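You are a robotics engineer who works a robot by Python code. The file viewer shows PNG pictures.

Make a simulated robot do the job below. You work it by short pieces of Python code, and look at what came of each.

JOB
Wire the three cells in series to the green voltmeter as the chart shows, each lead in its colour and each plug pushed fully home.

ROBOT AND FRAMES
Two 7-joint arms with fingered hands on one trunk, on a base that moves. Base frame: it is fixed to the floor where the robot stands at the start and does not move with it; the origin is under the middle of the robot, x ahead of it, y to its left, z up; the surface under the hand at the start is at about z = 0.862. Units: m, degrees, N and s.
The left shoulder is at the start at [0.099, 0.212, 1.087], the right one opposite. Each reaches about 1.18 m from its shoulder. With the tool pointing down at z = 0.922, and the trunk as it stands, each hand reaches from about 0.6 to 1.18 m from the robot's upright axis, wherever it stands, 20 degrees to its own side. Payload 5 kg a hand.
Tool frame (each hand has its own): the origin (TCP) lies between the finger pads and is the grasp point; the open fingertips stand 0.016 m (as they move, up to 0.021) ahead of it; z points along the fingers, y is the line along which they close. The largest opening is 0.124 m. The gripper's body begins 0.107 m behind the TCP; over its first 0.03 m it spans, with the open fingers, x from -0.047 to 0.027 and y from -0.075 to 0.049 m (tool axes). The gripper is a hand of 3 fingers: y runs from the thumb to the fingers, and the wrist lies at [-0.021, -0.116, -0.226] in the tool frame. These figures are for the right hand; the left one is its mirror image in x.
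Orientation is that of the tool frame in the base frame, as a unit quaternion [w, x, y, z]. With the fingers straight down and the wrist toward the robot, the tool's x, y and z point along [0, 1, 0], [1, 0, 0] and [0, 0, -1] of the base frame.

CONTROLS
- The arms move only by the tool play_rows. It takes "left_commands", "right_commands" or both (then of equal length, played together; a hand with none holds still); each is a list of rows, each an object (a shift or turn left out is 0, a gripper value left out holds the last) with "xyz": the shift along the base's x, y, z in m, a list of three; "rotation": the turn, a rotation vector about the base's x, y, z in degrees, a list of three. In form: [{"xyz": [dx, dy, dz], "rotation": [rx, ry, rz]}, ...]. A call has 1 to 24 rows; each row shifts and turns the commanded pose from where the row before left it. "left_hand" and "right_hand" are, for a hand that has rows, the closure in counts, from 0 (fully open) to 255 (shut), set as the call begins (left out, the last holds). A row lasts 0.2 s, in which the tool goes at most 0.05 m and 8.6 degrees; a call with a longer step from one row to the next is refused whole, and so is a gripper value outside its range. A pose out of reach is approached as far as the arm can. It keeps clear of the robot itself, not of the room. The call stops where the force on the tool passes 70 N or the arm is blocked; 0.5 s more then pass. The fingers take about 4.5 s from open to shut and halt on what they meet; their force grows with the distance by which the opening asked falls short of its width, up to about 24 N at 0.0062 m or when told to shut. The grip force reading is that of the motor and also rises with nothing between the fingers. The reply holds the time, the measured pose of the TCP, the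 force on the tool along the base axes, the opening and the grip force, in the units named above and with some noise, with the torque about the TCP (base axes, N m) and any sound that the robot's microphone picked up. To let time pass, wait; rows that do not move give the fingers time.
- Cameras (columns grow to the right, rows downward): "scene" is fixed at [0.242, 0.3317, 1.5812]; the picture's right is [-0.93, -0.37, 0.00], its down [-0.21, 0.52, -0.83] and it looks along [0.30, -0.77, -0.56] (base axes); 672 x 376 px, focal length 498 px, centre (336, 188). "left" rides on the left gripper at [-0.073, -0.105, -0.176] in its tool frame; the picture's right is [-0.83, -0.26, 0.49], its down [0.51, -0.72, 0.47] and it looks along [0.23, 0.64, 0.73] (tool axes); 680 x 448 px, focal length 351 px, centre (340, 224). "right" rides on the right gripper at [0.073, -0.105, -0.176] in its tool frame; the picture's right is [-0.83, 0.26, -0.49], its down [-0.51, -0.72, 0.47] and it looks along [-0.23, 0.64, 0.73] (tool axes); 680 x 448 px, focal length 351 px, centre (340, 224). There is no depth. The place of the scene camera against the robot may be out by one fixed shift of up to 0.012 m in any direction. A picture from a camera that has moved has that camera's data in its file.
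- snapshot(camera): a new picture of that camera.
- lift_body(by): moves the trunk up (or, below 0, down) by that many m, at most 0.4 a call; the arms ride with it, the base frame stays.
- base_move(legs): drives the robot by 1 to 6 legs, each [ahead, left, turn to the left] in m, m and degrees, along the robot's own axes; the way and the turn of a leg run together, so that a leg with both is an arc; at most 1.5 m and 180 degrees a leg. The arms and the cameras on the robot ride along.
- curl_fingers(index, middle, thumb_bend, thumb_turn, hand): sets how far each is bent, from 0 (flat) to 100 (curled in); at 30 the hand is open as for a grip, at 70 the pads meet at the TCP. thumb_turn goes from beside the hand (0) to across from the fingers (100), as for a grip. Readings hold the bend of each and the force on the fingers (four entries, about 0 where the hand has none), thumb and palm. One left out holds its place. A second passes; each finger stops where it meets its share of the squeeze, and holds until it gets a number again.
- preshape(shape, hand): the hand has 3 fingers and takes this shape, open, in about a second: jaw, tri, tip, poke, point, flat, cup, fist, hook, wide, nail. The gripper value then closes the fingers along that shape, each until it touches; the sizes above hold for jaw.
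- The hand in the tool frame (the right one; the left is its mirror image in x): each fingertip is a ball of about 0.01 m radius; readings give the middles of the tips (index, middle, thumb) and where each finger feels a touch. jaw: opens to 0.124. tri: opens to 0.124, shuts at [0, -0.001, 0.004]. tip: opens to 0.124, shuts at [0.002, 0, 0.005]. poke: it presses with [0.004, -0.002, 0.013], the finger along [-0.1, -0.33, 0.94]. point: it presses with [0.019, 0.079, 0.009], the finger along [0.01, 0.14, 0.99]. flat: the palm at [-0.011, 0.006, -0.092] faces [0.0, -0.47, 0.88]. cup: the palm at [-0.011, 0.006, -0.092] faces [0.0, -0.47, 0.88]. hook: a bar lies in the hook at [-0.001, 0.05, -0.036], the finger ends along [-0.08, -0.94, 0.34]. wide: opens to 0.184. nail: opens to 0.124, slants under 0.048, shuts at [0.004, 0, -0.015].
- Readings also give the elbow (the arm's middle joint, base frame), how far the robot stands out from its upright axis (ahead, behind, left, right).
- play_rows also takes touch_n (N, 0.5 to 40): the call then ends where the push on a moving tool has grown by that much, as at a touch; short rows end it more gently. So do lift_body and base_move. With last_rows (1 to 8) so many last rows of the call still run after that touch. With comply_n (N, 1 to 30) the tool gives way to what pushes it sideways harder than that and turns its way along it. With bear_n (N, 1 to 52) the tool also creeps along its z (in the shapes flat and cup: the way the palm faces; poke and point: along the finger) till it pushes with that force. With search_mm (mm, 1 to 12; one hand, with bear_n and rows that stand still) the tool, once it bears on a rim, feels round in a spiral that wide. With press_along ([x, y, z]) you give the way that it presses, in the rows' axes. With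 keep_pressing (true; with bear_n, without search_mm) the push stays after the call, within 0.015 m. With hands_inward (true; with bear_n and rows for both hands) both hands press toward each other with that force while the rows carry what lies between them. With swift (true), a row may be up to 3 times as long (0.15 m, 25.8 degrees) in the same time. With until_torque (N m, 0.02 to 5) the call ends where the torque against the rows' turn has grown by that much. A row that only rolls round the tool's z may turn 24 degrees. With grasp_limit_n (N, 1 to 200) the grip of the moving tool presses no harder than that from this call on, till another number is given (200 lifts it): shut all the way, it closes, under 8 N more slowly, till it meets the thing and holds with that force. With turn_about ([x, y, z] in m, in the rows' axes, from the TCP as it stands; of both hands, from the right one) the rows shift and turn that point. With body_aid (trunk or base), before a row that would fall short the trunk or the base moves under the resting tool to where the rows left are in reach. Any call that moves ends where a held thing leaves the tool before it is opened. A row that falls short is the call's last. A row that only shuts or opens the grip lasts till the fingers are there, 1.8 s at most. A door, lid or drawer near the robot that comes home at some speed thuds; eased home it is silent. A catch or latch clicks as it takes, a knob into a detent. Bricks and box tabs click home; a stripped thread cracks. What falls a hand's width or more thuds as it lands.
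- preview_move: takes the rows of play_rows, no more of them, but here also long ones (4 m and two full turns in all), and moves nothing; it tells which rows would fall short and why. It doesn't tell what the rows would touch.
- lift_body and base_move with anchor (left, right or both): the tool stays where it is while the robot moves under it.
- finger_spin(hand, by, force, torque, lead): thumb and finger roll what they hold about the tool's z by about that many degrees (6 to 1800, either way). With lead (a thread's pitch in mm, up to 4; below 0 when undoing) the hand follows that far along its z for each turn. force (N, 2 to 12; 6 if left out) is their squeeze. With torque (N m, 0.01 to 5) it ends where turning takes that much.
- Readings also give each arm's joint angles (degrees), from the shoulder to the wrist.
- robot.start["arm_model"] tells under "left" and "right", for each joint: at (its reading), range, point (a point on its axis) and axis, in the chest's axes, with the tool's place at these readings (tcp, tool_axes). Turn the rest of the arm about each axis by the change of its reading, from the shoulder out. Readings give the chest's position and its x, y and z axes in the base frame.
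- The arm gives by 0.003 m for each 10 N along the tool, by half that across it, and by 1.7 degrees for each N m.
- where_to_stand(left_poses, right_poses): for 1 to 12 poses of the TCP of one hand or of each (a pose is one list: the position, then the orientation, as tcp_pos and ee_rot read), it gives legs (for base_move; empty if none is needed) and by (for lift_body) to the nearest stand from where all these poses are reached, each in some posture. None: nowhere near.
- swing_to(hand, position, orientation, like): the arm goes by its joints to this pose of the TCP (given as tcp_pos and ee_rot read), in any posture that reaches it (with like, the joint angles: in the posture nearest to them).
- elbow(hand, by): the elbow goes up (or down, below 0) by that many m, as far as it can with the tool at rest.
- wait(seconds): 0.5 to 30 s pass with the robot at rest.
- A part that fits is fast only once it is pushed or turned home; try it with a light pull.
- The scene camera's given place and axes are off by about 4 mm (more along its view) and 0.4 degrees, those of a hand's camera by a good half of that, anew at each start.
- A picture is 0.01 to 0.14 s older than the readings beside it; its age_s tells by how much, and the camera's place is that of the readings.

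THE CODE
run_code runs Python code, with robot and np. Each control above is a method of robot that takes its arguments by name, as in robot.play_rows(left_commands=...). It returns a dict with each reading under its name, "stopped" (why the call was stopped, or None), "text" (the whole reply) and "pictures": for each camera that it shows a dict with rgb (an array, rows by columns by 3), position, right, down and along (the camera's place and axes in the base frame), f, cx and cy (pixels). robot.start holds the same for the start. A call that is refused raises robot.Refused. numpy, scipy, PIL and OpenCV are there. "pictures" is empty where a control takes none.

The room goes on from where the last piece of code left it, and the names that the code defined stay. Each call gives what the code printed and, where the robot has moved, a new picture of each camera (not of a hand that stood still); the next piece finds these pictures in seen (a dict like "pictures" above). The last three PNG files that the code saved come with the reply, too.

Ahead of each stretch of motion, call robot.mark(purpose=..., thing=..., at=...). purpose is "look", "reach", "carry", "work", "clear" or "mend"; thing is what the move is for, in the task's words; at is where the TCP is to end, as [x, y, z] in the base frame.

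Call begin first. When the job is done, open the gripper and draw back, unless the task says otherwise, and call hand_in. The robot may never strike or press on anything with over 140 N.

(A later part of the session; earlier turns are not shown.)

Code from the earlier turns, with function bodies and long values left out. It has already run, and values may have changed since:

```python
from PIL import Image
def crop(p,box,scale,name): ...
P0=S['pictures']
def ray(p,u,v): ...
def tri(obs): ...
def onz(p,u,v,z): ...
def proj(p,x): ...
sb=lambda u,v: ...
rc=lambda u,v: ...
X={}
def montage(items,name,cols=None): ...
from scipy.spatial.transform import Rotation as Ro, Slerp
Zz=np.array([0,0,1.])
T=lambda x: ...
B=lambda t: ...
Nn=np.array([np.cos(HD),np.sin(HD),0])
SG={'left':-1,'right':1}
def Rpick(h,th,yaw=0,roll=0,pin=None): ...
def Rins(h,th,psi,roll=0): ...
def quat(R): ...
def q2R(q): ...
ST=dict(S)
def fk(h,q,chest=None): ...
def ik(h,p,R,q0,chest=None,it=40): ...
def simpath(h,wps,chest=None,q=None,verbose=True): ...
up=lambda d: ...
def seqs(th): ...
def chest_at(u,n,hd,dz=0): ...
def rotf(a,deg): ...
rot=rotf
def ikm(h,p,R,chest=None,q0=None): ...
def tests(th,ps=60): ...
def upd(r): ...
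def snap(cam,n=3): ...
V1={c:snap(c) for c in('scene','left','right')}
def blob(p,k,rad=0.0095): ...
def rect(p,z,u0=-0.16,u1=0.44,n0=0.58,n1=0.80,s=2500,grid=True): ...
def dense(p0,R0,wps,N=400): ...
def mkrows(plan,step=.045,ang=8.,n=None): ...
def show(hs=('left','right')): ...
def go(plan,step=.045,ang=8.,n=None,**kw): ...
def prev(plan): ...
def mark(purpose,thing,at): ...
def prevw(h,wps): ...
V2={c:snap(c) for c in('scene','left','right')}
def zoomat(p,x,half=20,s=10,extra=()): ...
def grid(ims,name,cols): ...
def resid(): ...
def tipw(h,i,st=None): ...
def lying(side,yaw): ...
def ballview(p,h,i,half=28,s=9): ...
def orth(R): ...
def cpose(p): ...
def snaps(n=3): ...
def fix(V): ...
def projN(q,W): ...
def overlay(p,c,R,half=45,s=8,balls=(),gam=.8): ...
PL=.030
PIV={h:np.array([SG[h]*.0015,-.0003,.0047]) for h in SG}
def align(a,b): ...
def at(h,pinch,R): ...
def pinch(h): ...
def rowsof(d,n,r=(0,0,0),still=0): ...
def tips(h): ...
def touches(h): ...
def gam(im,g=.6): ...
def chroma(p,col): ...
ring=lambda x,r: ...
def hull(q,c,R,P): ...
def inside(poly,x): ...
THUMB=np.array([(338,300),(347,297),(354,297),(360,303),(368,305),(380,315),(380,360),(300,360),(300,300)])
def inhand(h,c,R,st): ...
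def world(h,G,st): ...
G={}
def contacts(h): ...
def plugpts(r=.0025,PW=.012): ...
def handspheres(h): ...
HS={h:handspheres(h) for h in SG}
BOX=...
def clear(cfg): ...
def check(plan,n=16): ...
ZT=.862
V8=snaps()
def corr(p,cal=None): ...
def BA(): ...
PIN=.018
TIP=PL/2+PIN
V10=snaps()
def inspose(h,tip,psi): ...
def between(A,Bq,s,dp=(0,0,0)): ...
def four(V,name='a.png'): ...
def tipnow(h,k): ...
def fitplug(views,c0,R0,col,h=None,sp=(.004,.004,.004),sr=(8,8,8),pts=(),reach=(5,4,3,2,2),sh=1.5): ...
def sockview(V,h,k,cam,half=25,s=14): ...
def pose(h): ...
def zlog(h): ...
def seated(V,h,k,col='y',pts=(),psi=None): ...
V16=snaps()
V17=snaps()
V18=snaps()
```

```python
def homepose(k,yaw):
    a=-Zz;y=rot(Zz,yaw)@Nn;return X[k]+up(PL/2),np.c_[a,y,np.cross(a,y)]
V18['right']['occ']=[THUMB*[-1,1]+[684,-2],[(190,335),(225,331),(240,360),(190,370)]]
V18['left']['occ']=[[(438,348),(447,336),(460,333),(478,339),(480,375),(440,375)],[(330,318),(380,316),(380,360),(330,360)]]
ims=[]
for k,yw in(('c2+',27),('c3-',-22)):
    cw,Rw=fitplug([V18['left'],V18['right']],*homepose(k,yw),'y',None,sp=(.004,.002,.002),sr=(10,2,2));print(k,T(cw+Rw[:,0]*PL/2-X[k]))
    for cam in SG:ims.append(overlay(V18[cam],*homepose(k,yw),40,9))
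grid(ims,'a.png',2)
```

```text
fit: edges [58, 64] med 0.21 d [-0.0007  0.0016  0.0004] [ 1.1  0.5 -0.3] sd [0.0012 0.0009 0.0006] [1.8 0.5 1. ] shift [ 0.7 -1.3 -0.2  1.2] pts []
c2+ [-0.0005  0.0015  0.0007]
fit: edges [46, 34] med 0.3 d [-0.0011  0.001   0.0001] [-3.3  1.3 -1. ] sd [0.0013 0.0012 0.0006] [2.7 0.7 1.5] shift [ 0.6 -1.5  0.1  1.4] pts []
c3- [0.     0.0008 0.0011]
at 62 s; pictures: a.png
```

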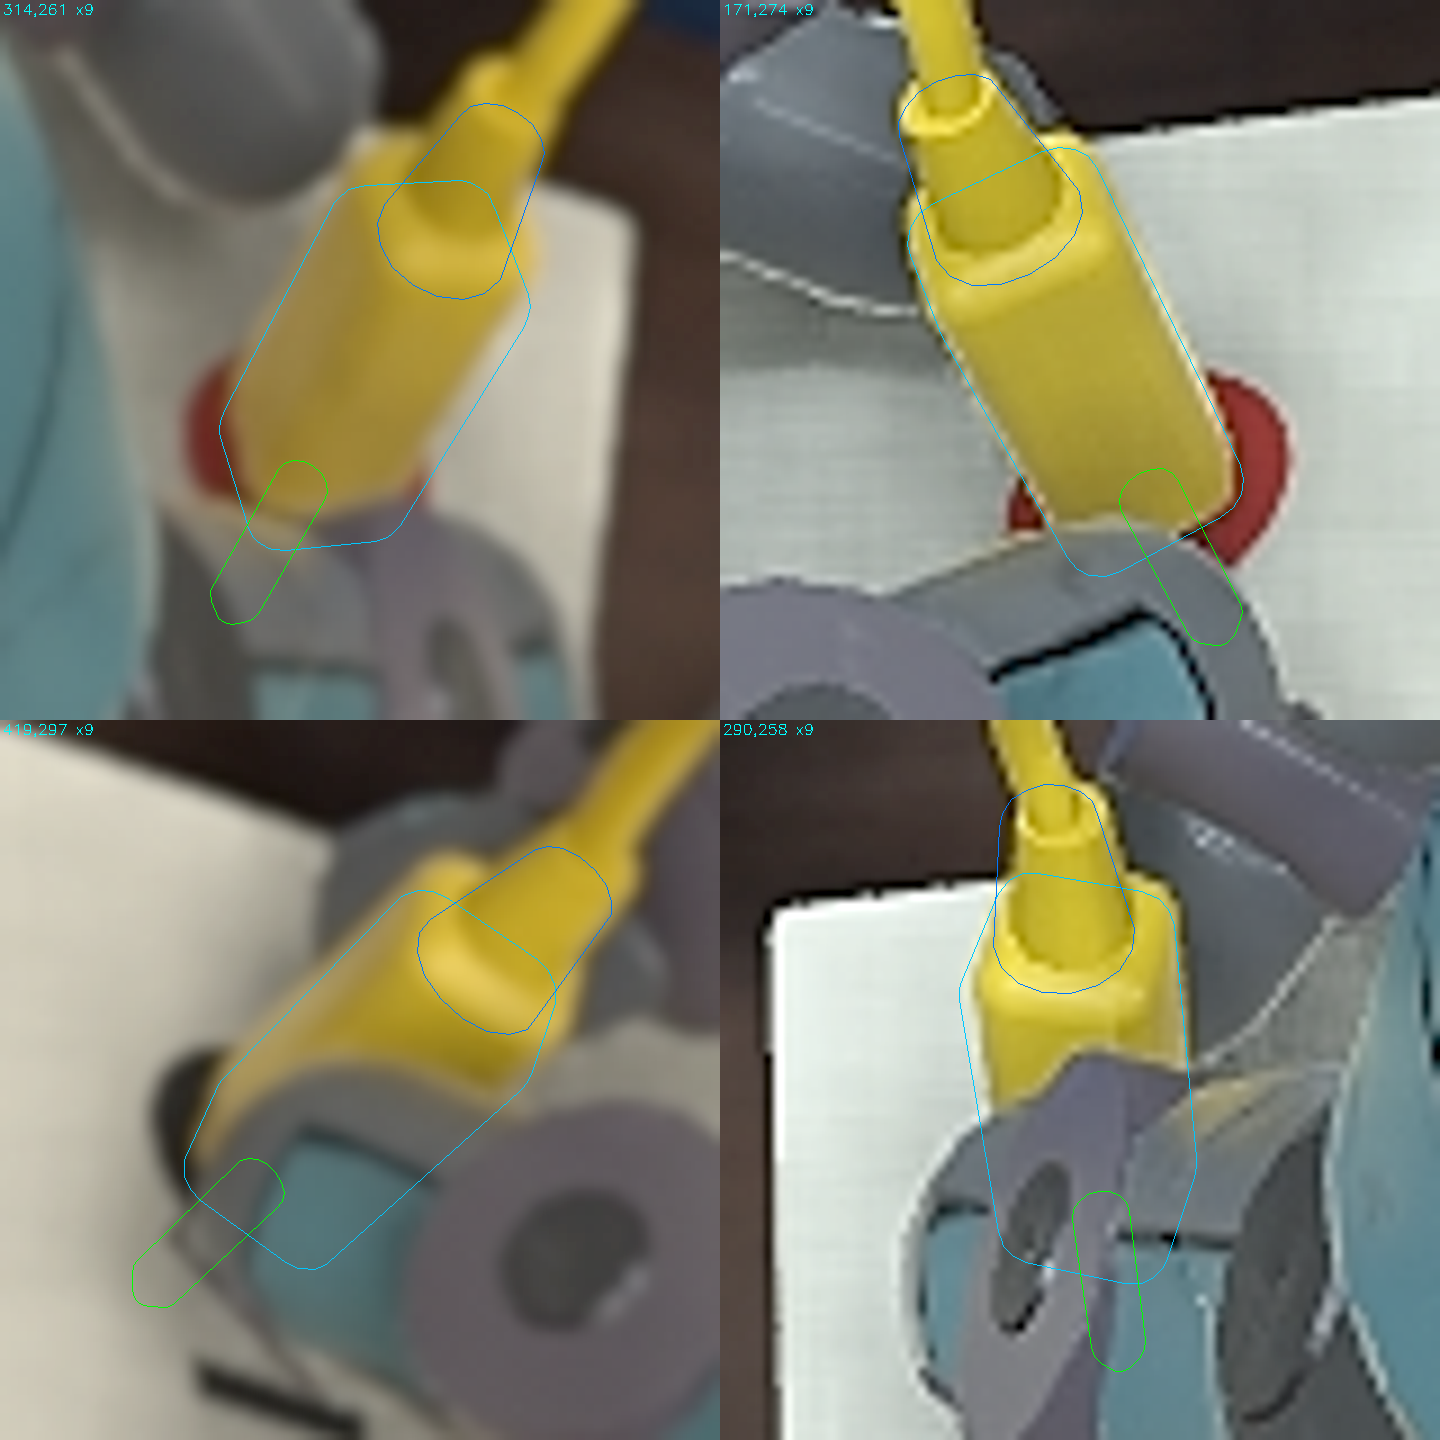

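```python
upd(robot.play_rows(right_commands=rowsof(up(.0145),3,still=2)));zlog('right')
mark('clear','yellow lead',pose('right')[0])
upd(robot.play_rows(right_commands=rowsof([0,0,0],1,still=1),right_hand=205));show(['right'])
SEAT=['c2+','c3-']
clear0=clear
def clear(cfg):
    res=clear0(cfg)
    for h,(p,R,q) in cfg.items():
        P,r,nm=HS[h];P=p+P@R.T
        for k in SEAT:
            for z0,z1,rr,w in((0,.03,.0075,'plug'),(.03,.11,.002,'cord')):
                d=P-X[k];d[:,2]-=np.clip(d[:,2],z0,z1);dd=np.linalg.norm(d,axis=1)-r-rr;i=dd.argmin();res.append((round(float(dd[i]),3),h[0]+'.'+nm[i],k+w))
    return res
def check(plan,n=16,s0=0):
    D={h:dense(*pose(h),plan.get(h) or [pose(h)]) for h in SG};q={h:ST[h+'_joint angles'] for h in SG};best={};em=0
    for s in np.linspace(s0,1,n+1):
        cfg={}
        for h in SG:
            p,R=D[h][0](s),D[h][1](s).as_matrix();q[h],e=ik(h,p,R,q[h]);em=max(em,e);cfg[h]=(p,R,q[h])
        for d,a,b in clear(cfg):
            k=(a[0],'r' if b.startswith('r.') else b)
            if d<best.get(k,(9,))[0]:best[k]=(d,a,b,round(float(s),2))
    print('ik err %.3f'%em,{h:q[h].round().astype(int).tolist() for h in SG});print(sorted(best.values())[:7],best[('l','r')])
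def fakeG(h,th,off=.004):
    a=np.array([-SG[h]*np.cos(np.radians(th)),0,np.sin(np.radians(th))]);y=np.array([0,SG[h]*1.,0]);z=np.cross(a,y)
    return PIV[h]+a*.003-z*off,np.c_[a,y,z]
for h,k in(('left','c3+'),('right','m+'),('right','c2-')):
  for th in(42,52):
    for ps in(45,55,65):
        G[h]=fakeG(h,th);p,R=inspose(h,X[k]-up(PIN),ps);q,m,e=ikm(h,p,R);print(k,th,ps,q.round().astype(int),round(m),sorted(clear({h:(p,R,q)}))[:3])
```

```text
z 0.9782 [0.1523 0.8043] F [-0.3 -0.1 -3.1] [20.8, 0.0, 0.0, 0.1, 21.7, 0.0] [[0.0032, 0.0047, 0.0054], None, [0.0013, -0.0055, 0.0041]] None []
t 65.5 stopped: None
right tcp [0.1523 0.8042 0.9791] F [-0.5  0.6  0.4] w 0.0248 gf 0.1 [0.0, 0.0, 0.0, 0.0, 0.1, 0.0] 
  tips [[0.0017, 0.0222, 0.0051], [-0.0128, -0.0054, -0.0578], [0.0001, -0.0227, 0.0052]] q [132.5, 45.1, -92.8, 94.4, 52.8, -53.9, 101.0] elbow [0.58 0.34 1.13]
['left_mean force: [0.25, 0.2, -0.14]', 'right_mean force: [-0.06, 0.02, -0.31]', "right joints allow a turn about the tool's z of: [120.0, -40.0]"]
c3+ 42 45 [116  11 -72  84  26 -78 125] 34 [(-0.009, 'l.idx', 'c3-cord'), (0.002, 'l.idx', 'c3-plug'), (0.005, 'l.th', 'lid3')]
c3+ 42 55 [123   9 -82  82  29 -84 139] 31 [(-0.006, 'l.idx', 'c3-cord'), (0.0, 'l.idx', 'c3-plug'), (0.005, 'l.th', 'lid3')]
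c3+ 42 65 [122   5 -81  79  26 -93 144] 22 [(0.001, 'l.idx', 'c3-cord'), (0.001, 'l.idx', 'c3-plug'), (0.005, 'l.th', 'lid3')]
c3+ 52 45 [125  10 -82  79  40 -79 123] 33 [(-0.01, 'l.idx', 'c3-cord'), (0.005, 'l.mid', 'c3-plug'), (0.005, 'l.th', 'lid3')]
c3+ 52 55 [129   6 -87  76  41 -85 133] 29 [(-0.01, 'l.idx', 'c3-cord'), (0.004, 'l.idx', 'c3-plug'), (0.005, 'l.th', 'lid3')]
c3+ 52 65 [135   2 -96  72  49 -88 144] 25 [(-0.002, 'l.idx', 'c3-cord'), (0.003, 'l.idx', 'c3-plug'), (0.005, 'l.th', 'lid3')]
m+ 42 45 [ 95  53 -53 103  30 -66 114] 41 [(0.005, 'r.idx', 'dial'), (0.006, 'r.th', 'meter'), (0.046, 'r.th', 'table')]
m+ 42 55 [ 95  49 -53 105  23 -77 122] 38 [(0.006, 'r.th', 'meter'), (0.009, 'r.idx', 'dial'), (0.044, 'r.th', 'jar3')]
m+ 42 65 [108  50 -71 104  24 -84 138] 31 [(0.006, 'r.th', 'meter'), (0.012, 'r.idx', 'dial'), (0.039, 'r.th', 'lid3')]
m+ 52 45 [100  50 -55 100  35 -75 106] 40 [(0.005, 'r.idx', 'dial'), (0.007, 'r.th', 'meter'), (0.048, 'r.th', 'jar3')]
m+ 52 55 [110  51 -70 101  34 -80 122] 35 [(0.007, 'r.th', 'meter'), (0.009, 'r.idx', 'dial'), (0.043, 'r.th', 'lid3')]
m+ 52 65 [127  49 -92 100  39 -83 139] 32 [(0.007, 'r.th', 'meter'), (0.012, 'r.idx', 'dial'), (0.036, 'r.th', 'lid3')]
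c2- 42 45 [114  29 -71  95  27 -80 128] 35 [(-0.01, 'r.idx', 'c2+cord'), (0.002, 'r.idx', 'c2+plug'), (0.005, 'r.th', 'lid2')]
c2- 42 55 [121  26 -80  93  29 -87 141] 28 [(-0.006, 'r.idx', 'c2+cord'), (0.0, 'r.idx', 'c2+plug'), (0.005, 'r.th', 'lid2')]
c2- 42 65 [120  22 -78  90  26 -97 145] 18 [(0.001, 'r.idx', 'c2+cord'), (0.001, 'r.idx', 'c2+plug'), (0.005, 'r.th', 'lid2')]
c2- 52 45 [128  28 -85  90  42 -81 128] 34 [(-0.01, 'r.idx', 'c2+cord'), (0.005, 'r.th', 'lid2'), (0.006, 'r.mid', 'c2+plug')]
c2- 52 55 [125  24 -82  88  38 -91 133] 24 [(-0.009, 'r.idx', 'c2+cord'), (0.004, 'r.idx', 'c2+plug'), (0.005, 'r.th', 'lid2')]
c2- 52 65 [136  20 -98  84  49 -92 148] 23 [(-0.002, 'r.idx', 'c2+cord'), (0.003, 'r.idx', 'c2+plug'), (0.005, 'r.th', 'lid2')]
at 65 s; pictures: scene, right
```

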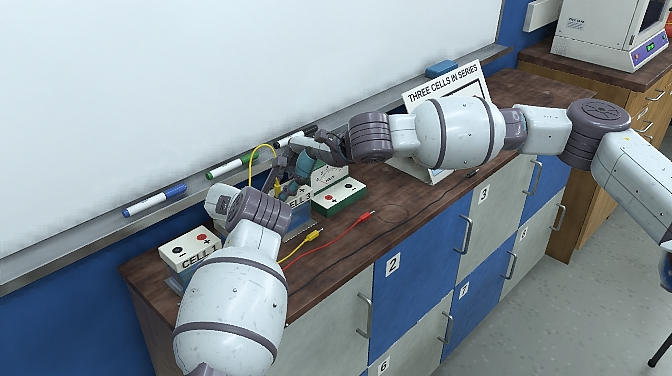

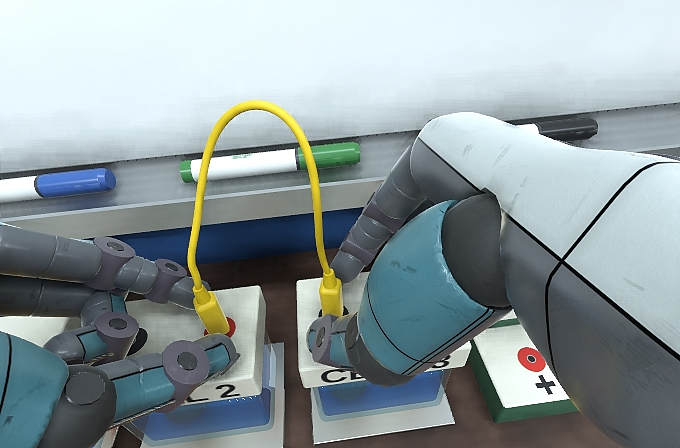

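```python
G={}
rb,Rrb=fitplug([V2['right'],V1['left'],P0['right'],P0['scene']],B([.317,.699,.868]),lying('right',0),'r',sp=(.004,.004,.0005),sr=(2,.5,5));print(T(rb),T(Rrb[:,0]))
ra,Rra=fitplug([V10['right'],V8['left'],P0['right'],P0['scene']],B([-.002,.699,.868]),lying('left',0),'r',sp=(.004,.004,.0005),sr=(2,.5,5));print(T(ra),T(Rra[:,0]))
def back(h,d=.035):p,R=pose(h);return (p-R[:,2]*d,R)
def yawof(h,R):a=T(R[:,0])*SG[h];return np.degrees(np.arctan2(a[1],a[0]))
g=rb-Rrb[:,0]*.005;g[2]=ZT+.012;Rg=Rpick('right',46,yawof('right',Rrb),-2)
eR=at('right',g+up(.028),Rg);eL=at('left',B([-.05,.69,.975]),Rpick('left',0))
bL,bR=back('left'),back('right')
plan={'left':[bL,between(bL,eL,.55,(-.01,0,.025)),eL],'right':[bR,between(bR,eR,.5,(.02,-.025,.055)),eR]}
check(plan,16,.08);prev(plan)
```

```text
fit: edges [52, 45, 38, 14] med 0.18 d [-0.0009  0.0001 -0.    ] [0.4 0.  0.1] sd [0.001  0.001  0.0005] [1.7 0.5 0.8] shift [-0.4  0.4 -0.1 -0.3  0.  -0.  -0.4  0.1] pts []
[0.3161 0.6991 0.868 ] [ 1.      0.0025 -0.0002]
fit: edges [102, 55, 35, 21] med 0.19 d [-0.0013 -0.0007 -0.    ] [-2.1  0.3 -0.7] sd [0.0006 0.0006 0.0004] [1.5 0.5 0.5] shift [ 0.7  0.5 -1.1  0.2 -0.6 -0.3 -0.1 -0.1] pts []
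[-0.0007  0.6997  0.868 ] [-0.9999  0.0118 -0.0048]
ik err 0.000 {'left': [128, 35, -79, 97, 59, -82, 59], 'right': [141, 38, -112, 101, 45, -97, 54]}
[(0.015, 'l.idx', 'c2+plug', 0.08), (0.018, 'r.idx', 'c3-plug', 0.08), (0.019, 'r.idx', 'c3-cord', 0.08), (0.02, 'l.idx', 'c2+cord', 0.08), (0.024, 'l.th', 'lid2', 0.08), (0.028, 'r.idx', 'lid3', 1.0), (0.03, 'r.idx', 'meter', 1.0)] (0.077, 'l.cam', 'r.wrist', 1.0)
every row is in reach
left fingertips at the last pose, as now bent (base frame): [[0.676, -0.23, 0.975], [0.654, -0.206, 1.037], [0.633, -0.214, 0.975]]
right fingertips at the last pose, as now bent (base frame): [[0.543, -0.568, 0.904], [0.53, -0.525, 0.958], [0.501, -0.551, 0.904]]
at 65 s; pictures: scene
```

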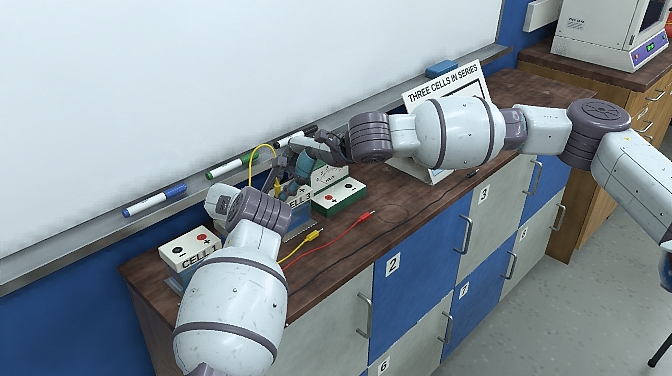

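```python
mark('reach','right plug of the red lead',at('right',g,Rg)[0])
go(plan,step=.04,ang=8)
V19=snaps()
rb,Rrb=fitplug([V19['right'],V2['right'],V1['left']],rb,Rrb,'r',sp=(.001,.002,.0005),sr=(2,.5,3));print(T(rb),T(Rrb[:,0]),tips('right'))
grid([overlay(V19['right'],rb,Rrb,60,6,[(tipw('right',i,V19['right']['st']),.009) for i in(0,2)])],'a.png',1)
```

```text
t 69.0 stopped: None
left tcp [-0.0502  0.6896  0.9812] F [-0.3 -0.4  0.1] w 0.0246 gf 0.1 [0.0, 0.0, 0.0, 0.0, 0.1, 0.0] 
  tips [[-0.0013, 0.0231, 0.0061], [0.0138, -0.0038, -0.0572], [-0.0005, -0.0237, 0.0037]] q [127.8, 35.5, -78.7, 97.2, 59.2, -81.5, 59.2] elbow [-0.41  0.3   1.11]
right tcp [0.3102 0.6993 0.9072] F [-0.4 -0.3 -0.3] w 0.0247 gf 0.1 [0.0, 0.0, 0.0, 0.0, 0.0, 0.1] 
  tips [[0.0017, 0.0222, 0.0051], [-0.0132, -0.0045, -0.0567], [0.0001, -0.0227, 0.0052]] q [145.3, 36.7, -117.6, 100.8, 48.7, -94.4, 56.3] elbow [0.53 0.36 1.2 ]
["left joints allow a turn about the tool's z of: [190.0, -140.0]", "right joints allow a turn about the tool's z of: [80.0, -160.0]"]
left 15 rows; off [ 0.0009 -0.0002  0.0006] [ 0.1  0.  -0.1]
right 15 rows; off [ 0.0007 -0.0006  0.0012] [-0.2  0.1 -0.1]
fit: edges [61, 52, 46] med 0.2 d [ 0.0003 -0.0002  0.    ] [-0.3 -0.  -0.4] sd [0.0007 0.0007 0.0005] [1.8 0.5 0.6] shift [ 0.3  0.7 -0.5  0.2 -0.2 -0.4] pts []
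[0.3164 0.6989 0.868 ] [ 1.     -0.0049  0.0006] [array([0.3122, 0.721 , 0.9036]), array([0.3128, 0.676 , 0.9031])]
at 69 s; pictures: scene, right, left, a.png
```

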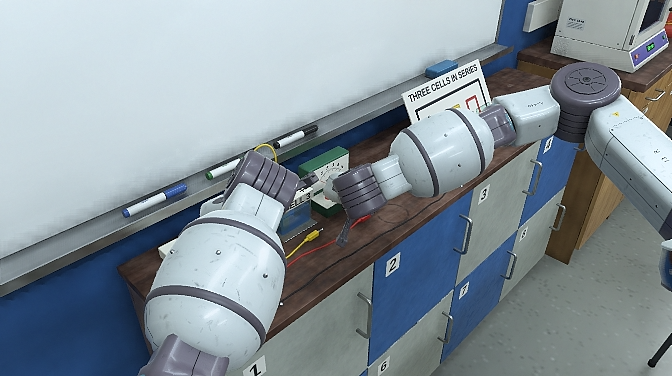

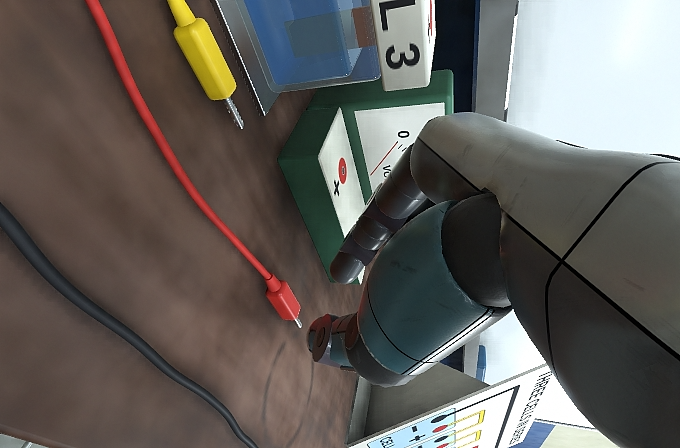

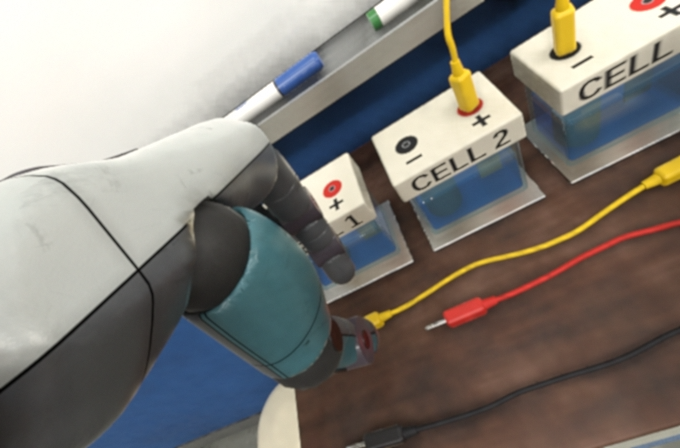

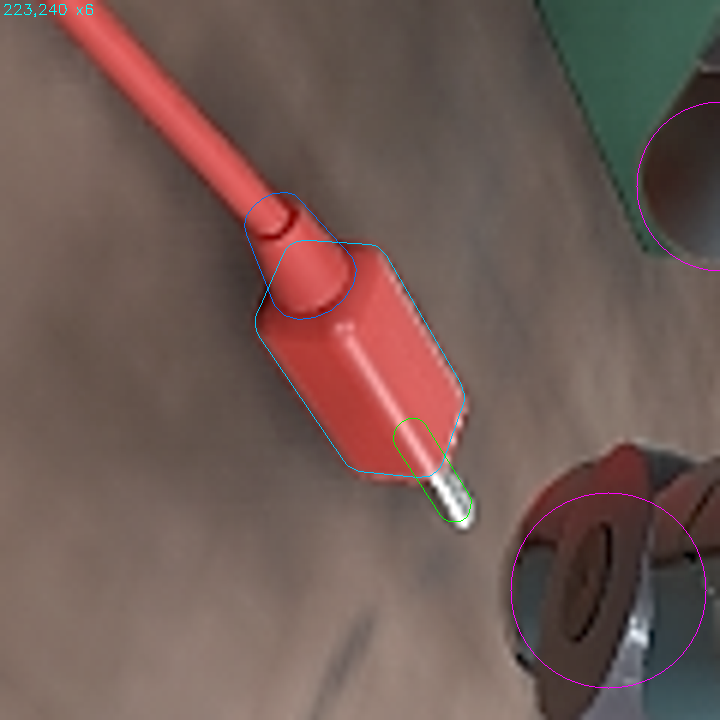

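```python
def setdown(h,g,Rg):
    rows=mkrows({h:[at(h,g,Rg)]},.008,3)[h+'_commands']+rowsof([0,0,0],1,still=1)
    upd(robot.play_rows(**{h+'_commands':rows},touch_n=8));show([h]);print(tips(h))
g=rb-Rrb[:,0]*.005;g[2]=.8722
setdown('right',g,Rg);stG=dict(ST);stG['right_tcp_pos']=pose('right')[0]
if not ST['stopped']:
    upd(robot.play_rows(right_commands=rowsof([0,0,0],1,still=3),right_hand=255,grasp_limit_n=10));zlog('right')
    mark('carry','right plug of the red lead',B([.30,.70,.92]))
    upd(robot.play_rows(right_commands=rowsof(up(.016),3)));zlog('right')
V20=snaps()
G['right']=fitplug([V20['right']],*inhand('right',rb,Rrb,stG),'r','right',sp=(.001,.002,.002),sr=(8,4,4));contacts('right')
grid([overlay(V20['right'],*world('right',G['right'],V20['right']['st']),40,9)],'a.png',1)
```

```text
t 71.1 stopped: None
right tcp [0.3095 0.6989 0.8761] F [-0.6 -0.6  1.8] w 0.0247 gf 0.0 [0.0, 0.1, 0.0, 0.1, 2.1, 0.0] 
  tips [[0.0017, 0.0222, 0.0051], [-0.0132, -0.0045, -0.0567], [-0.0008, -0.0228, 0.0045]] q [143.6, 36.1, -119.0, 100.5, 47.1, -93.6, 58.5] elbow [0.52 0.37 1.19]
['left_mean force: [-0.05, -0.04, 0.17]', 'right_mean force: [0.31, 0.17, 1.54]', 'right_touch: [-, -, [0.0041, -0.0272, 0.0177]]', "right joints allow a turn about the tool's z of: [80.0, -170.0]"]
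[array([0.3124, 0.7211, 0.8727]), array([0.313 , 0.6761, 0.8731])]
 z 0.8769 [0.3087 0.6998] F [-0.   0.4  2.6] [13.0, 0.1, 0.0, 0.0, 10.0, 0.0] [[0.0034, 0.0089, 0.0082], None, [-0.0001, -0.0046, 0.0047]] None []
 z 0.8934 [0.3099 0.6998] F [-0.   0.4  2.6] [5.5, 0.0, 0.0, 0.0, 5.5, 0.1] [[0.0017, 0.0072, 0.0043], None, [0.0013, -0.0051, 0.0044]] None []
fit: edges [24] med 0.18 d [-0.0001  0.0013 -0.0002] [-3.7 -0.  -0.9] sd [0.0009 0.0012 0.001 ] [4.8 2.7 3.3] shift [-0.  -0.4] pts []
 contact in plug frame [-0.0048  0.0055  0.0052]
 contact in plug frame [-0.0044 -0.0067  0.0041]
 axis in tool [-0.6943 -0.005   0.7197] centre [0.0016 0.0011 0.0109]
at 74 s; pictures: scene, right, a.png
```

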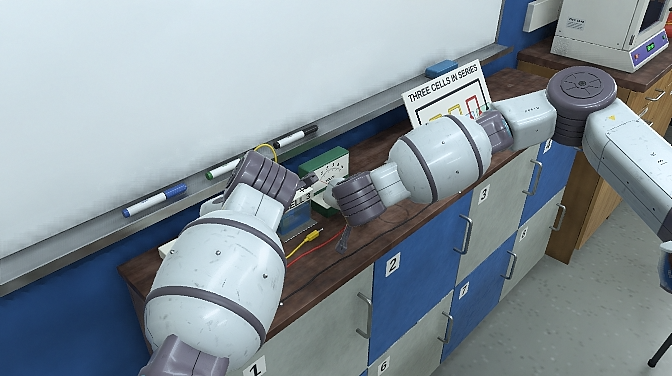

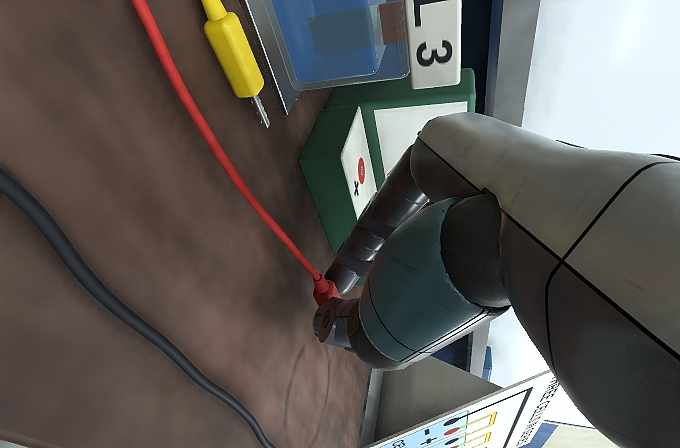

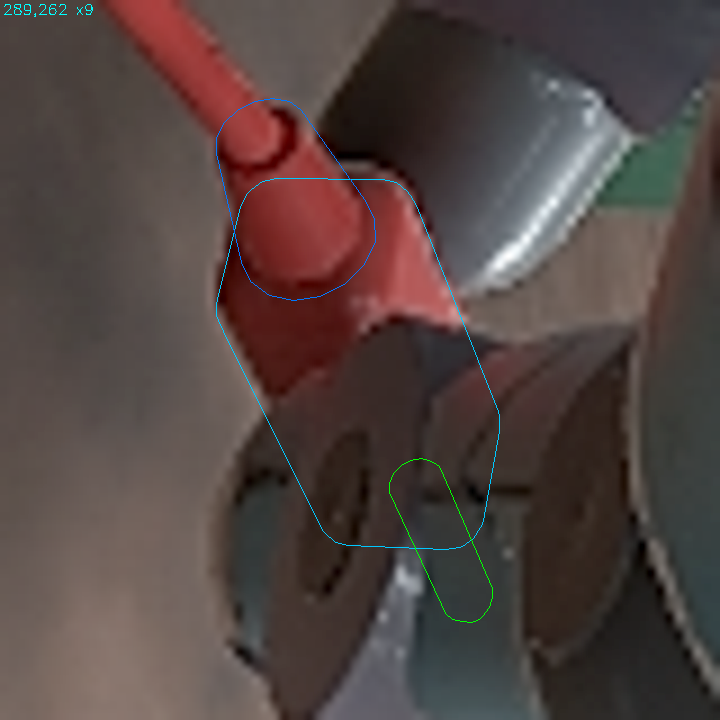

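```python
plan={'right':[at('right',B([.29,.697,.915]),Rpick('right',5)),at('right',B([.272,.695,.925]),Rpick('right',-40))],'left':[at('left',B([-.02,.695,.945]),Rpick('left',18,0,-1)),at('left',B([.025,.698,.905]),Rpick('left',47,0,-2))]}
check(plan,10)
```

```text
ik err 0.000 {'left': [134, 10, -102, 84, 45, -103, 51], 'right': [126, 66, -90, 103, 83, -39, 64]}
[(0.016, 'l.mid', 'lid2', 1.0), (0.02, 'l.cam', 'r.cam', 0.4), (0.022, 'r.idx', 'meter', 0.0), (0.024, 'l.idx', 'jar2', 1.0), (0.027, 'r.idx', 'lid3', 0.0), (0.028, 'r.idx', 'table', 0.0), (0.03, 'l.idx', 'lid3', 1.0)] (0.02, 'l.cam', 'r.cam', 0.4)
at 74 s; pictures: none, as the robot has not moved
```

```python
def ease(s,w):
    s=np.clip((np.asarray(s,float)-w[0])/(w[1]-w[0]),0,1);return np.clip(s-0.35*np.sin(2*np.pi*s)/(2*np.pi),0,1)
def mkrows(plan,step=.045,ang=8.,n=None,win={}):
    D={h:dense(*pose(h),w) for h,w in plan.items()}
    n=n or 1
    while True:
        out={};ok=True
        for h,(fp,fr,c) in D.items():
            s=ease(np.linspace(0,1,n+1),win.get(h,(0,1)))
            dp=np.diff(fp(s),axis=0);Rs=fr(s);dr=np.degrees((Rs[1:]*Rs[:-1].inv()).as_rotvec())
            ok&=np.linalg.norm(dp,axis=1).max()<=step and np.linalg.norm(dr,axis=1).max()<=ang
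            out[h+'_commands']=[{'xyz':[float(v) for v in a],'rotation':[float(v) for v in b]} for a,b in zip(dp,dr)]
        if ok:return out
        n+=1
def go(plan,step=.045,ang=8.,n=None,win={},**kw):
    rows=mkrows(plan,step,ang,n,win);N=len(next(iter(rows.values())));k=-(-N//24);m=-(-N//k)
    for i in range(0,N,m):
        r=upd(robot.play_rows(**{a:b[i:i+m] for a,b in rows.items()},**kw))
        if r['stopped']:break
    show(tuple(plan))
    for h,w in plan.items():
        p,R=pose(h);print(h,N,'rows; off',T(p-w[-1][0]),np.degrees(T(Ro.from_matrix(R@w[-1][1].T).as_rotvec())).round(1))
    return r
def prev(plan,win={}):
    t=robot.preview_move(**mkrows(plan,.08,14,win=win))['text'];print('\n'.join(l for l in t.split('\n') if 'fingertips' not in l));return t.startswith('every row')
def check(plan,n=16,s0=0,win={}):
    D={h:dense(*pose(h),plan.get(h) or [pose(h)]) for h in SG};q={h:ST[h+'_joint angles'] for h in SG};best={};em=0;dist=[]
    for s_ in np.linspace(s0,1,n+1):
        cfg={};ex=[]
        for h in SG:
            s=ease(s_,win.get(h,(0,1)));p,R=D[h][0](s),D[h][1](s).as_matrix();q[h],e=ik(h,p,R,q[h]);em=max(em,e);cfg[h]=(p,R,q[h])
            if G.get(h) is not None:
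                t=T(p+R@(G[h][0]+G[h][1][:,0]*TIP))
                ex+=[(round(float(np.linalg.norm(t-np.clip(t,lo,hi))),3),h[0]+'.pin','pin-'+k) for k,(lo,hi) in BOX.items()]
        dist.append(np.linalg.norm(cfg['left'][0]-cfg['right'][0]))
        for d,a,b in clear(cfg)+ex:
            k=(a[0],'r' if b.startswith('r.') else b)
            if d<best.get(k,(9,))[0]:best[k]=(d,a,b,round(float(s_),2))
    print('ik err %.3f'%em,{h:q[h].round().astype(int).tolist() for h in SG},'max span %.3f'%max(dist));print(sorted(best.values())[:7],best[('l','r')])
    return min(v[0] for v in best.values()),best[('l','r')][0]
win={'left':(.3,1),'right':(0,.8)}
d0,d1=check(plan,12,win=win)
if prev(plan,win) and d0>.01 and d1>.025:
    mark('reach','left plug of the red lead',plan['left'][-1][0])
    go(plan,win=win,grasp_limit_n=200)
    V21=snaps()
    Image.fromarray(np.vstack([rect(V21[c],.867,-.05,.15,.65,.77,6000) for c in('left','right')])).save('b.png')
```

```text
ik err 0.000 {'left': [134, 10, -102, 84, 45, -103, 51], 'right': [126, 66, -90, 103, 83, -39, 64]} max span 0.371
[(0.016, 'l.mid', 'lid2', 1.0), (0.022, 'r.idx', 'meter', 0.0), (0.022, 'r.pin', 'pin-table', 0.0), (0.024, 'l.idx', 'jar2', 1.0), (0.027, 'r.idx', 'lid3', 0.0), (0.028, 'r.idx', 'table', 0.0), (0.03, 'l.idx', 'lid3', 1.0)] (0.075, 'l.cam', 'r.th', 1.0)
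every row is in reach
t 78.7 stopped: None
right tcp [0.2752 0.6941 0.9259] F [-0.4  0.3 -0.5] w 0.0049 gf 11.3 [10.8, 0.0, 0.1, 0.0, 10.8, 0.0] 
  tips [[0.0028, 0.0143, 0.0064], [-0.0127, -0.0019, -0.0718], [0.0011, -0.0132, 0.0034]] q [131.1, 65.9, -96.2, 103.1, 83.7, -36.3, 64.9] elbow [0.7  0.22 1.1 ]
left tcp [0.0265 0.6984 0.9114] F [-0.3  0.5  0.1] w 0.0246 gf 0.0 [0.1, 0.1, 0.0, 0.0, 0.1, 0.1] 
  tips [[-0.0013, 0.0231, 0.0061], [0.0138, -0.0038, -0.0572], [-0.0005, -0.0237, 0.0037]] q [133.8, 10.0, -101.5, 84.8, 44.1, -103.0, 51.0] elbow [-0.21  0.38  1.14]
['right_touch: [[0.0019, 0.0072, 0.0054], -, [0.0007, -0.0048, 0.0041]]', "left joints allow a turn about the tool's z of: [130.0, -60.0]", "right joints allow a turn about the tool's z of: [160.0, -20.0]"]
right 19 rows; off [-0.0013 -0.0013 -0.0012] [0.1 0.1 0.1]
left 19 rows; off [-0.0008  0.0002  0.0011] [ 0.  -0.2 -0. ]
at 80 s; pictures: scene, right, left, b.png
```

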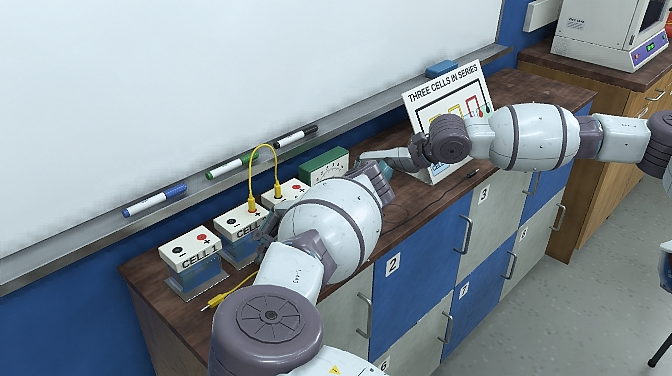

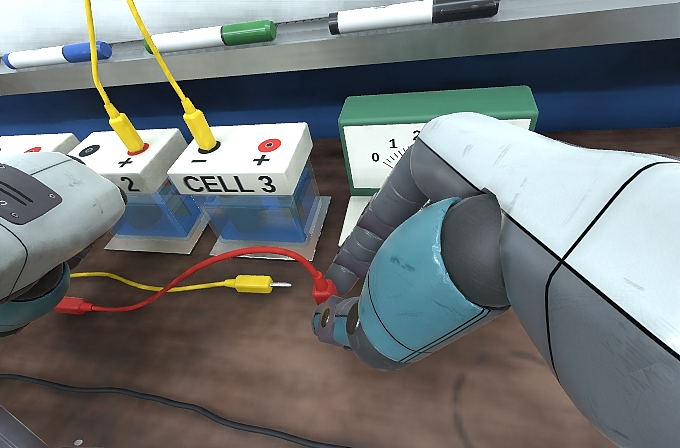

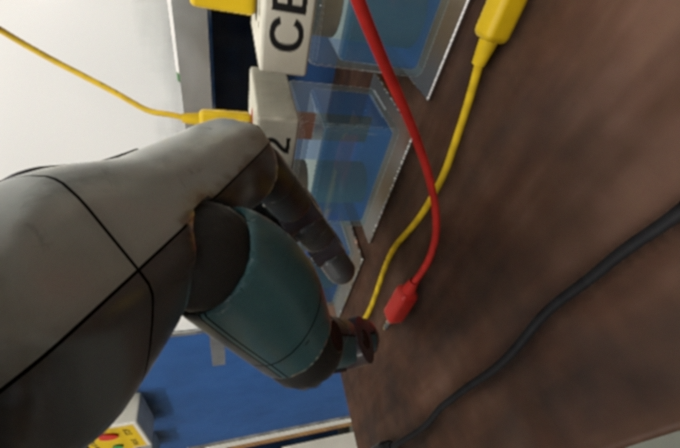

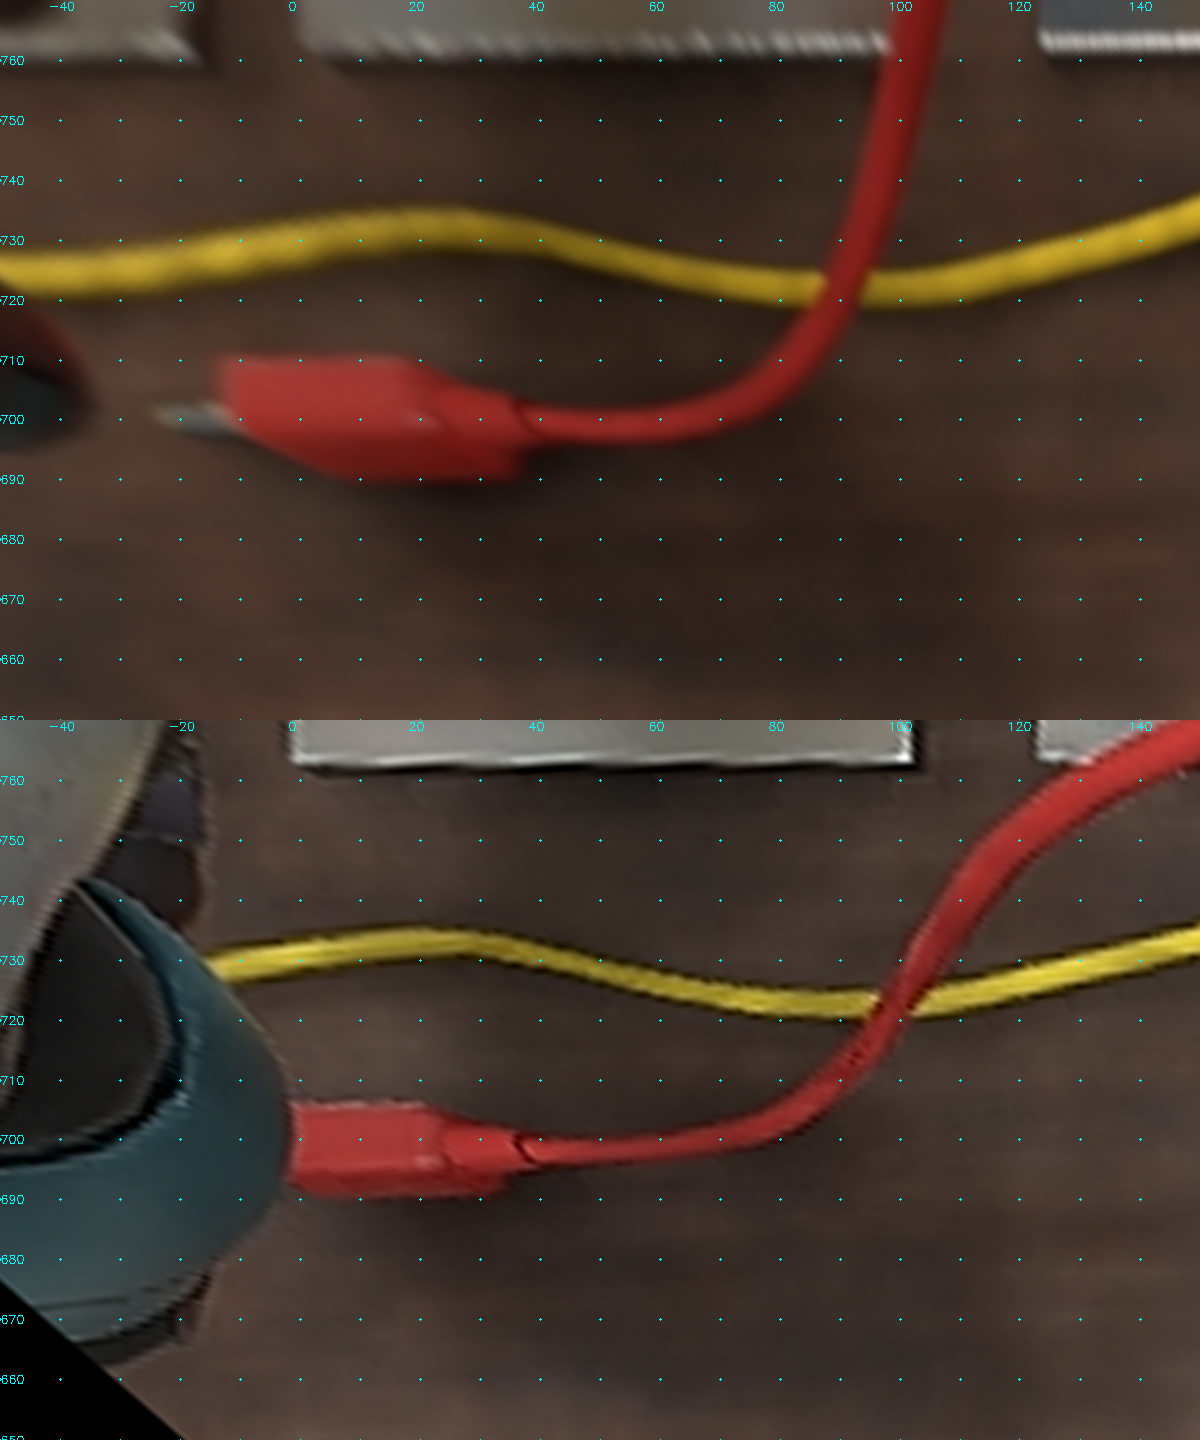

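```python
ra,Rra=fitplug([V21['left'],V21['right']],B([.013,.6985,.868]),lying('left',-1),'r',sp=(.003,.003,.0007),sr=(3,1,5));print(T(ra),T(Rra[:,0]))
g=ra-Rra[:,0]*.006;g[2]=.8722;Rg=Rpick('left',49,yawof('left',Rra),-2)
d0,d1=check({'left':[at('left',g,Rg)]},3)
def pick(h,c,R,col,g,Rg,thing,to):
    setdown(h,g,Rg);stG=dict(ST);stG[h+'_tcp_pos']=pose(h)[0]
    if ST['stopped']:return snaps()
    upd(robot.play_rows(**{h+'_commands':rowsof([0,0,0],1,still=3),h+'_hand':255},grasp_limit_n=10));zlog(h)
    mark('carry',thing,to)
    upd(robot.play_rows(**{h+'_commands':rowsof(up(.016),3)}));show()
    V=snaps()
    G[h]=fitplug([V[h]],*inhand(h,c,R,stG),col,h,sp=(.001,.002,.002),sr=(8,4,4));contacts(h)
    grid([overlay(V[k],*world(k,G[k],V[k]['st']),40,9) for k in G if G[k] is not None],'a.png',2);return V
if abs(T(ra)[0]-.013)<.004 and d0>.005:V22=pick('left',ra,Rra,'r',g,Rg,'red lead to cell 3 plus',X['c3+']+up(.05))
```

```text
fit: edges [58, 39] med 0.2 d [-0.0013  0.0001 -0.0001] [-1.3 -0.3  2.3] sd [0.0014 0.0009 0.0006] [2.5 0.8 0.9] shift [ 0.  -0.8 -0.7  0.8] pts []
[0.0143 0.6983 0.8679] [-0.9997 -0.0231  0.005 ]
ik err 0.000 {'left': [132, 9, -105, 83, 43, -103, 53], 'right': [130, 66, -95, 103, 83, -37, 65]} max span 0.257
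[(0.01, 'l.idx', 'table', 1.0), (0.016, 'l.mid', 'lid2', 0.0), (0.019, 'l.mid', 'jar2', 0.67), (0.024, 'r.pin', 'pin-table', 0.0), (0.029, 'l.idx', 'lid3', 0.33), (0.033, 'l.idx', 'jar3', 1.0), (0.047, 'l.mid', 'c2+plug', 0.0)] (0.066, 'l.cam', 'r.th', 1.0)
t 82.0 stopped: None
left tcp [0.0238 0.6974 0.876 ] F [0.  0.7 3. ] w 0.0271 gf 0.3 [0.1, 0.1, 0.0, 0.1, 2.5, 0.0] 
  tips [[-0.0022, 0.0223, 0.0047], [0.0138, -0.0038, -0.0572], [0.0004, -0.0234, 0.0031]] q [131.3, 8.8, -103.2, 83.0, 42.0, -104.0, 52.0] elbow [-0.21  0.38  1.12]
['left_mean force: [0.24, -0.26, 2.83]', 'left_touch: [-, -, [-0.0031, -0.0267, 0.0162]]', 'right_mean force: [0.05, 0.04, 0.07]', 'right_touch: [[0.0019, 0.0063, 0.0037], -, [0.0011, -0.0054, 0.0042]]', "left joints allow a turn about the tool's z of: [130.0, -50.0]"]
[array([0.0209, 0.7207, 0.872 ]), array([0.0221, 0.675 , 0.8733])]
 z 0.8769 [0.0236 0.6987] F [0.1 0.9 3.6] [12.7, 0.1, 0.1, 0.0, 8.5, 0.1] [[-0.0039, 0.0118, 0.0093], None, [-0.0002, -0.004, 0.0039]] None []
t 85.5 stopped: None
left tcp [0.0231 0.6977 0.891 ] F [ 0.3 -0.2  0.2] w 0.005 gf 4.9 [4.1, 0.0, 0.1, 0.0, 4.2, 0.0] 
  tips [[-0.0032, 0.0154, 0.0065], [0.0134, -0.0028, -0.0683], [-0.0001, -0.0134, 0.0041]] q [132.5, 8.9, -103.0, 83.3, 43.0, -104.1, 51.5] elbow [-0.2   0.38  1.13]
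right tcp [0.2756 0.6939 0.9259] F [-0.2  0.2 -0.9] w 0.0058 gf 10.4 [11.6, 0.0, 0.0, 0.0, 11.6, 0.1] 
  tips [[0.0025, 0.0128, 0.0056], [-0.0127, -0.0019, -0.0718], [-0.0005, -0.014, 0.0022]] q [131.1, 65.9, -96.2, 103.1, 83.7, -36.3, 64.9] elbow [0.7  0.22 1.1 ]
['left_touch: [[-0.0021, 0.007, 0.0063], -, [-0.0011, -0.0049, 0.0044]]', 'right_touch: [[0.0022, 0.0067, 0.0048], -, [0.001, -0.006, 0.0037]]', "left joints allow a turn about the tool's z of: [130.0, -60.0]"]
fit: edges [20] med 0.23 d [-0.0002 -0.0017 -0.001 ] [ 5.1 -0.1  1.8] sd [0.001  0.0012 0.001 ] [5.  2.8 3.6] shift [ 0.3 -0.6] pts []
 contact in plug frame [-0.0059 -0.0048  0.0039]
 contact in plug frame [-0.0065  0.0073  0.0046]
 axis in tool [ 0.6605 -0.0138  0.7507] centre [-0.0007  0.0017  0.0129]
at 86 s; pictures: scene, left, a.png
```

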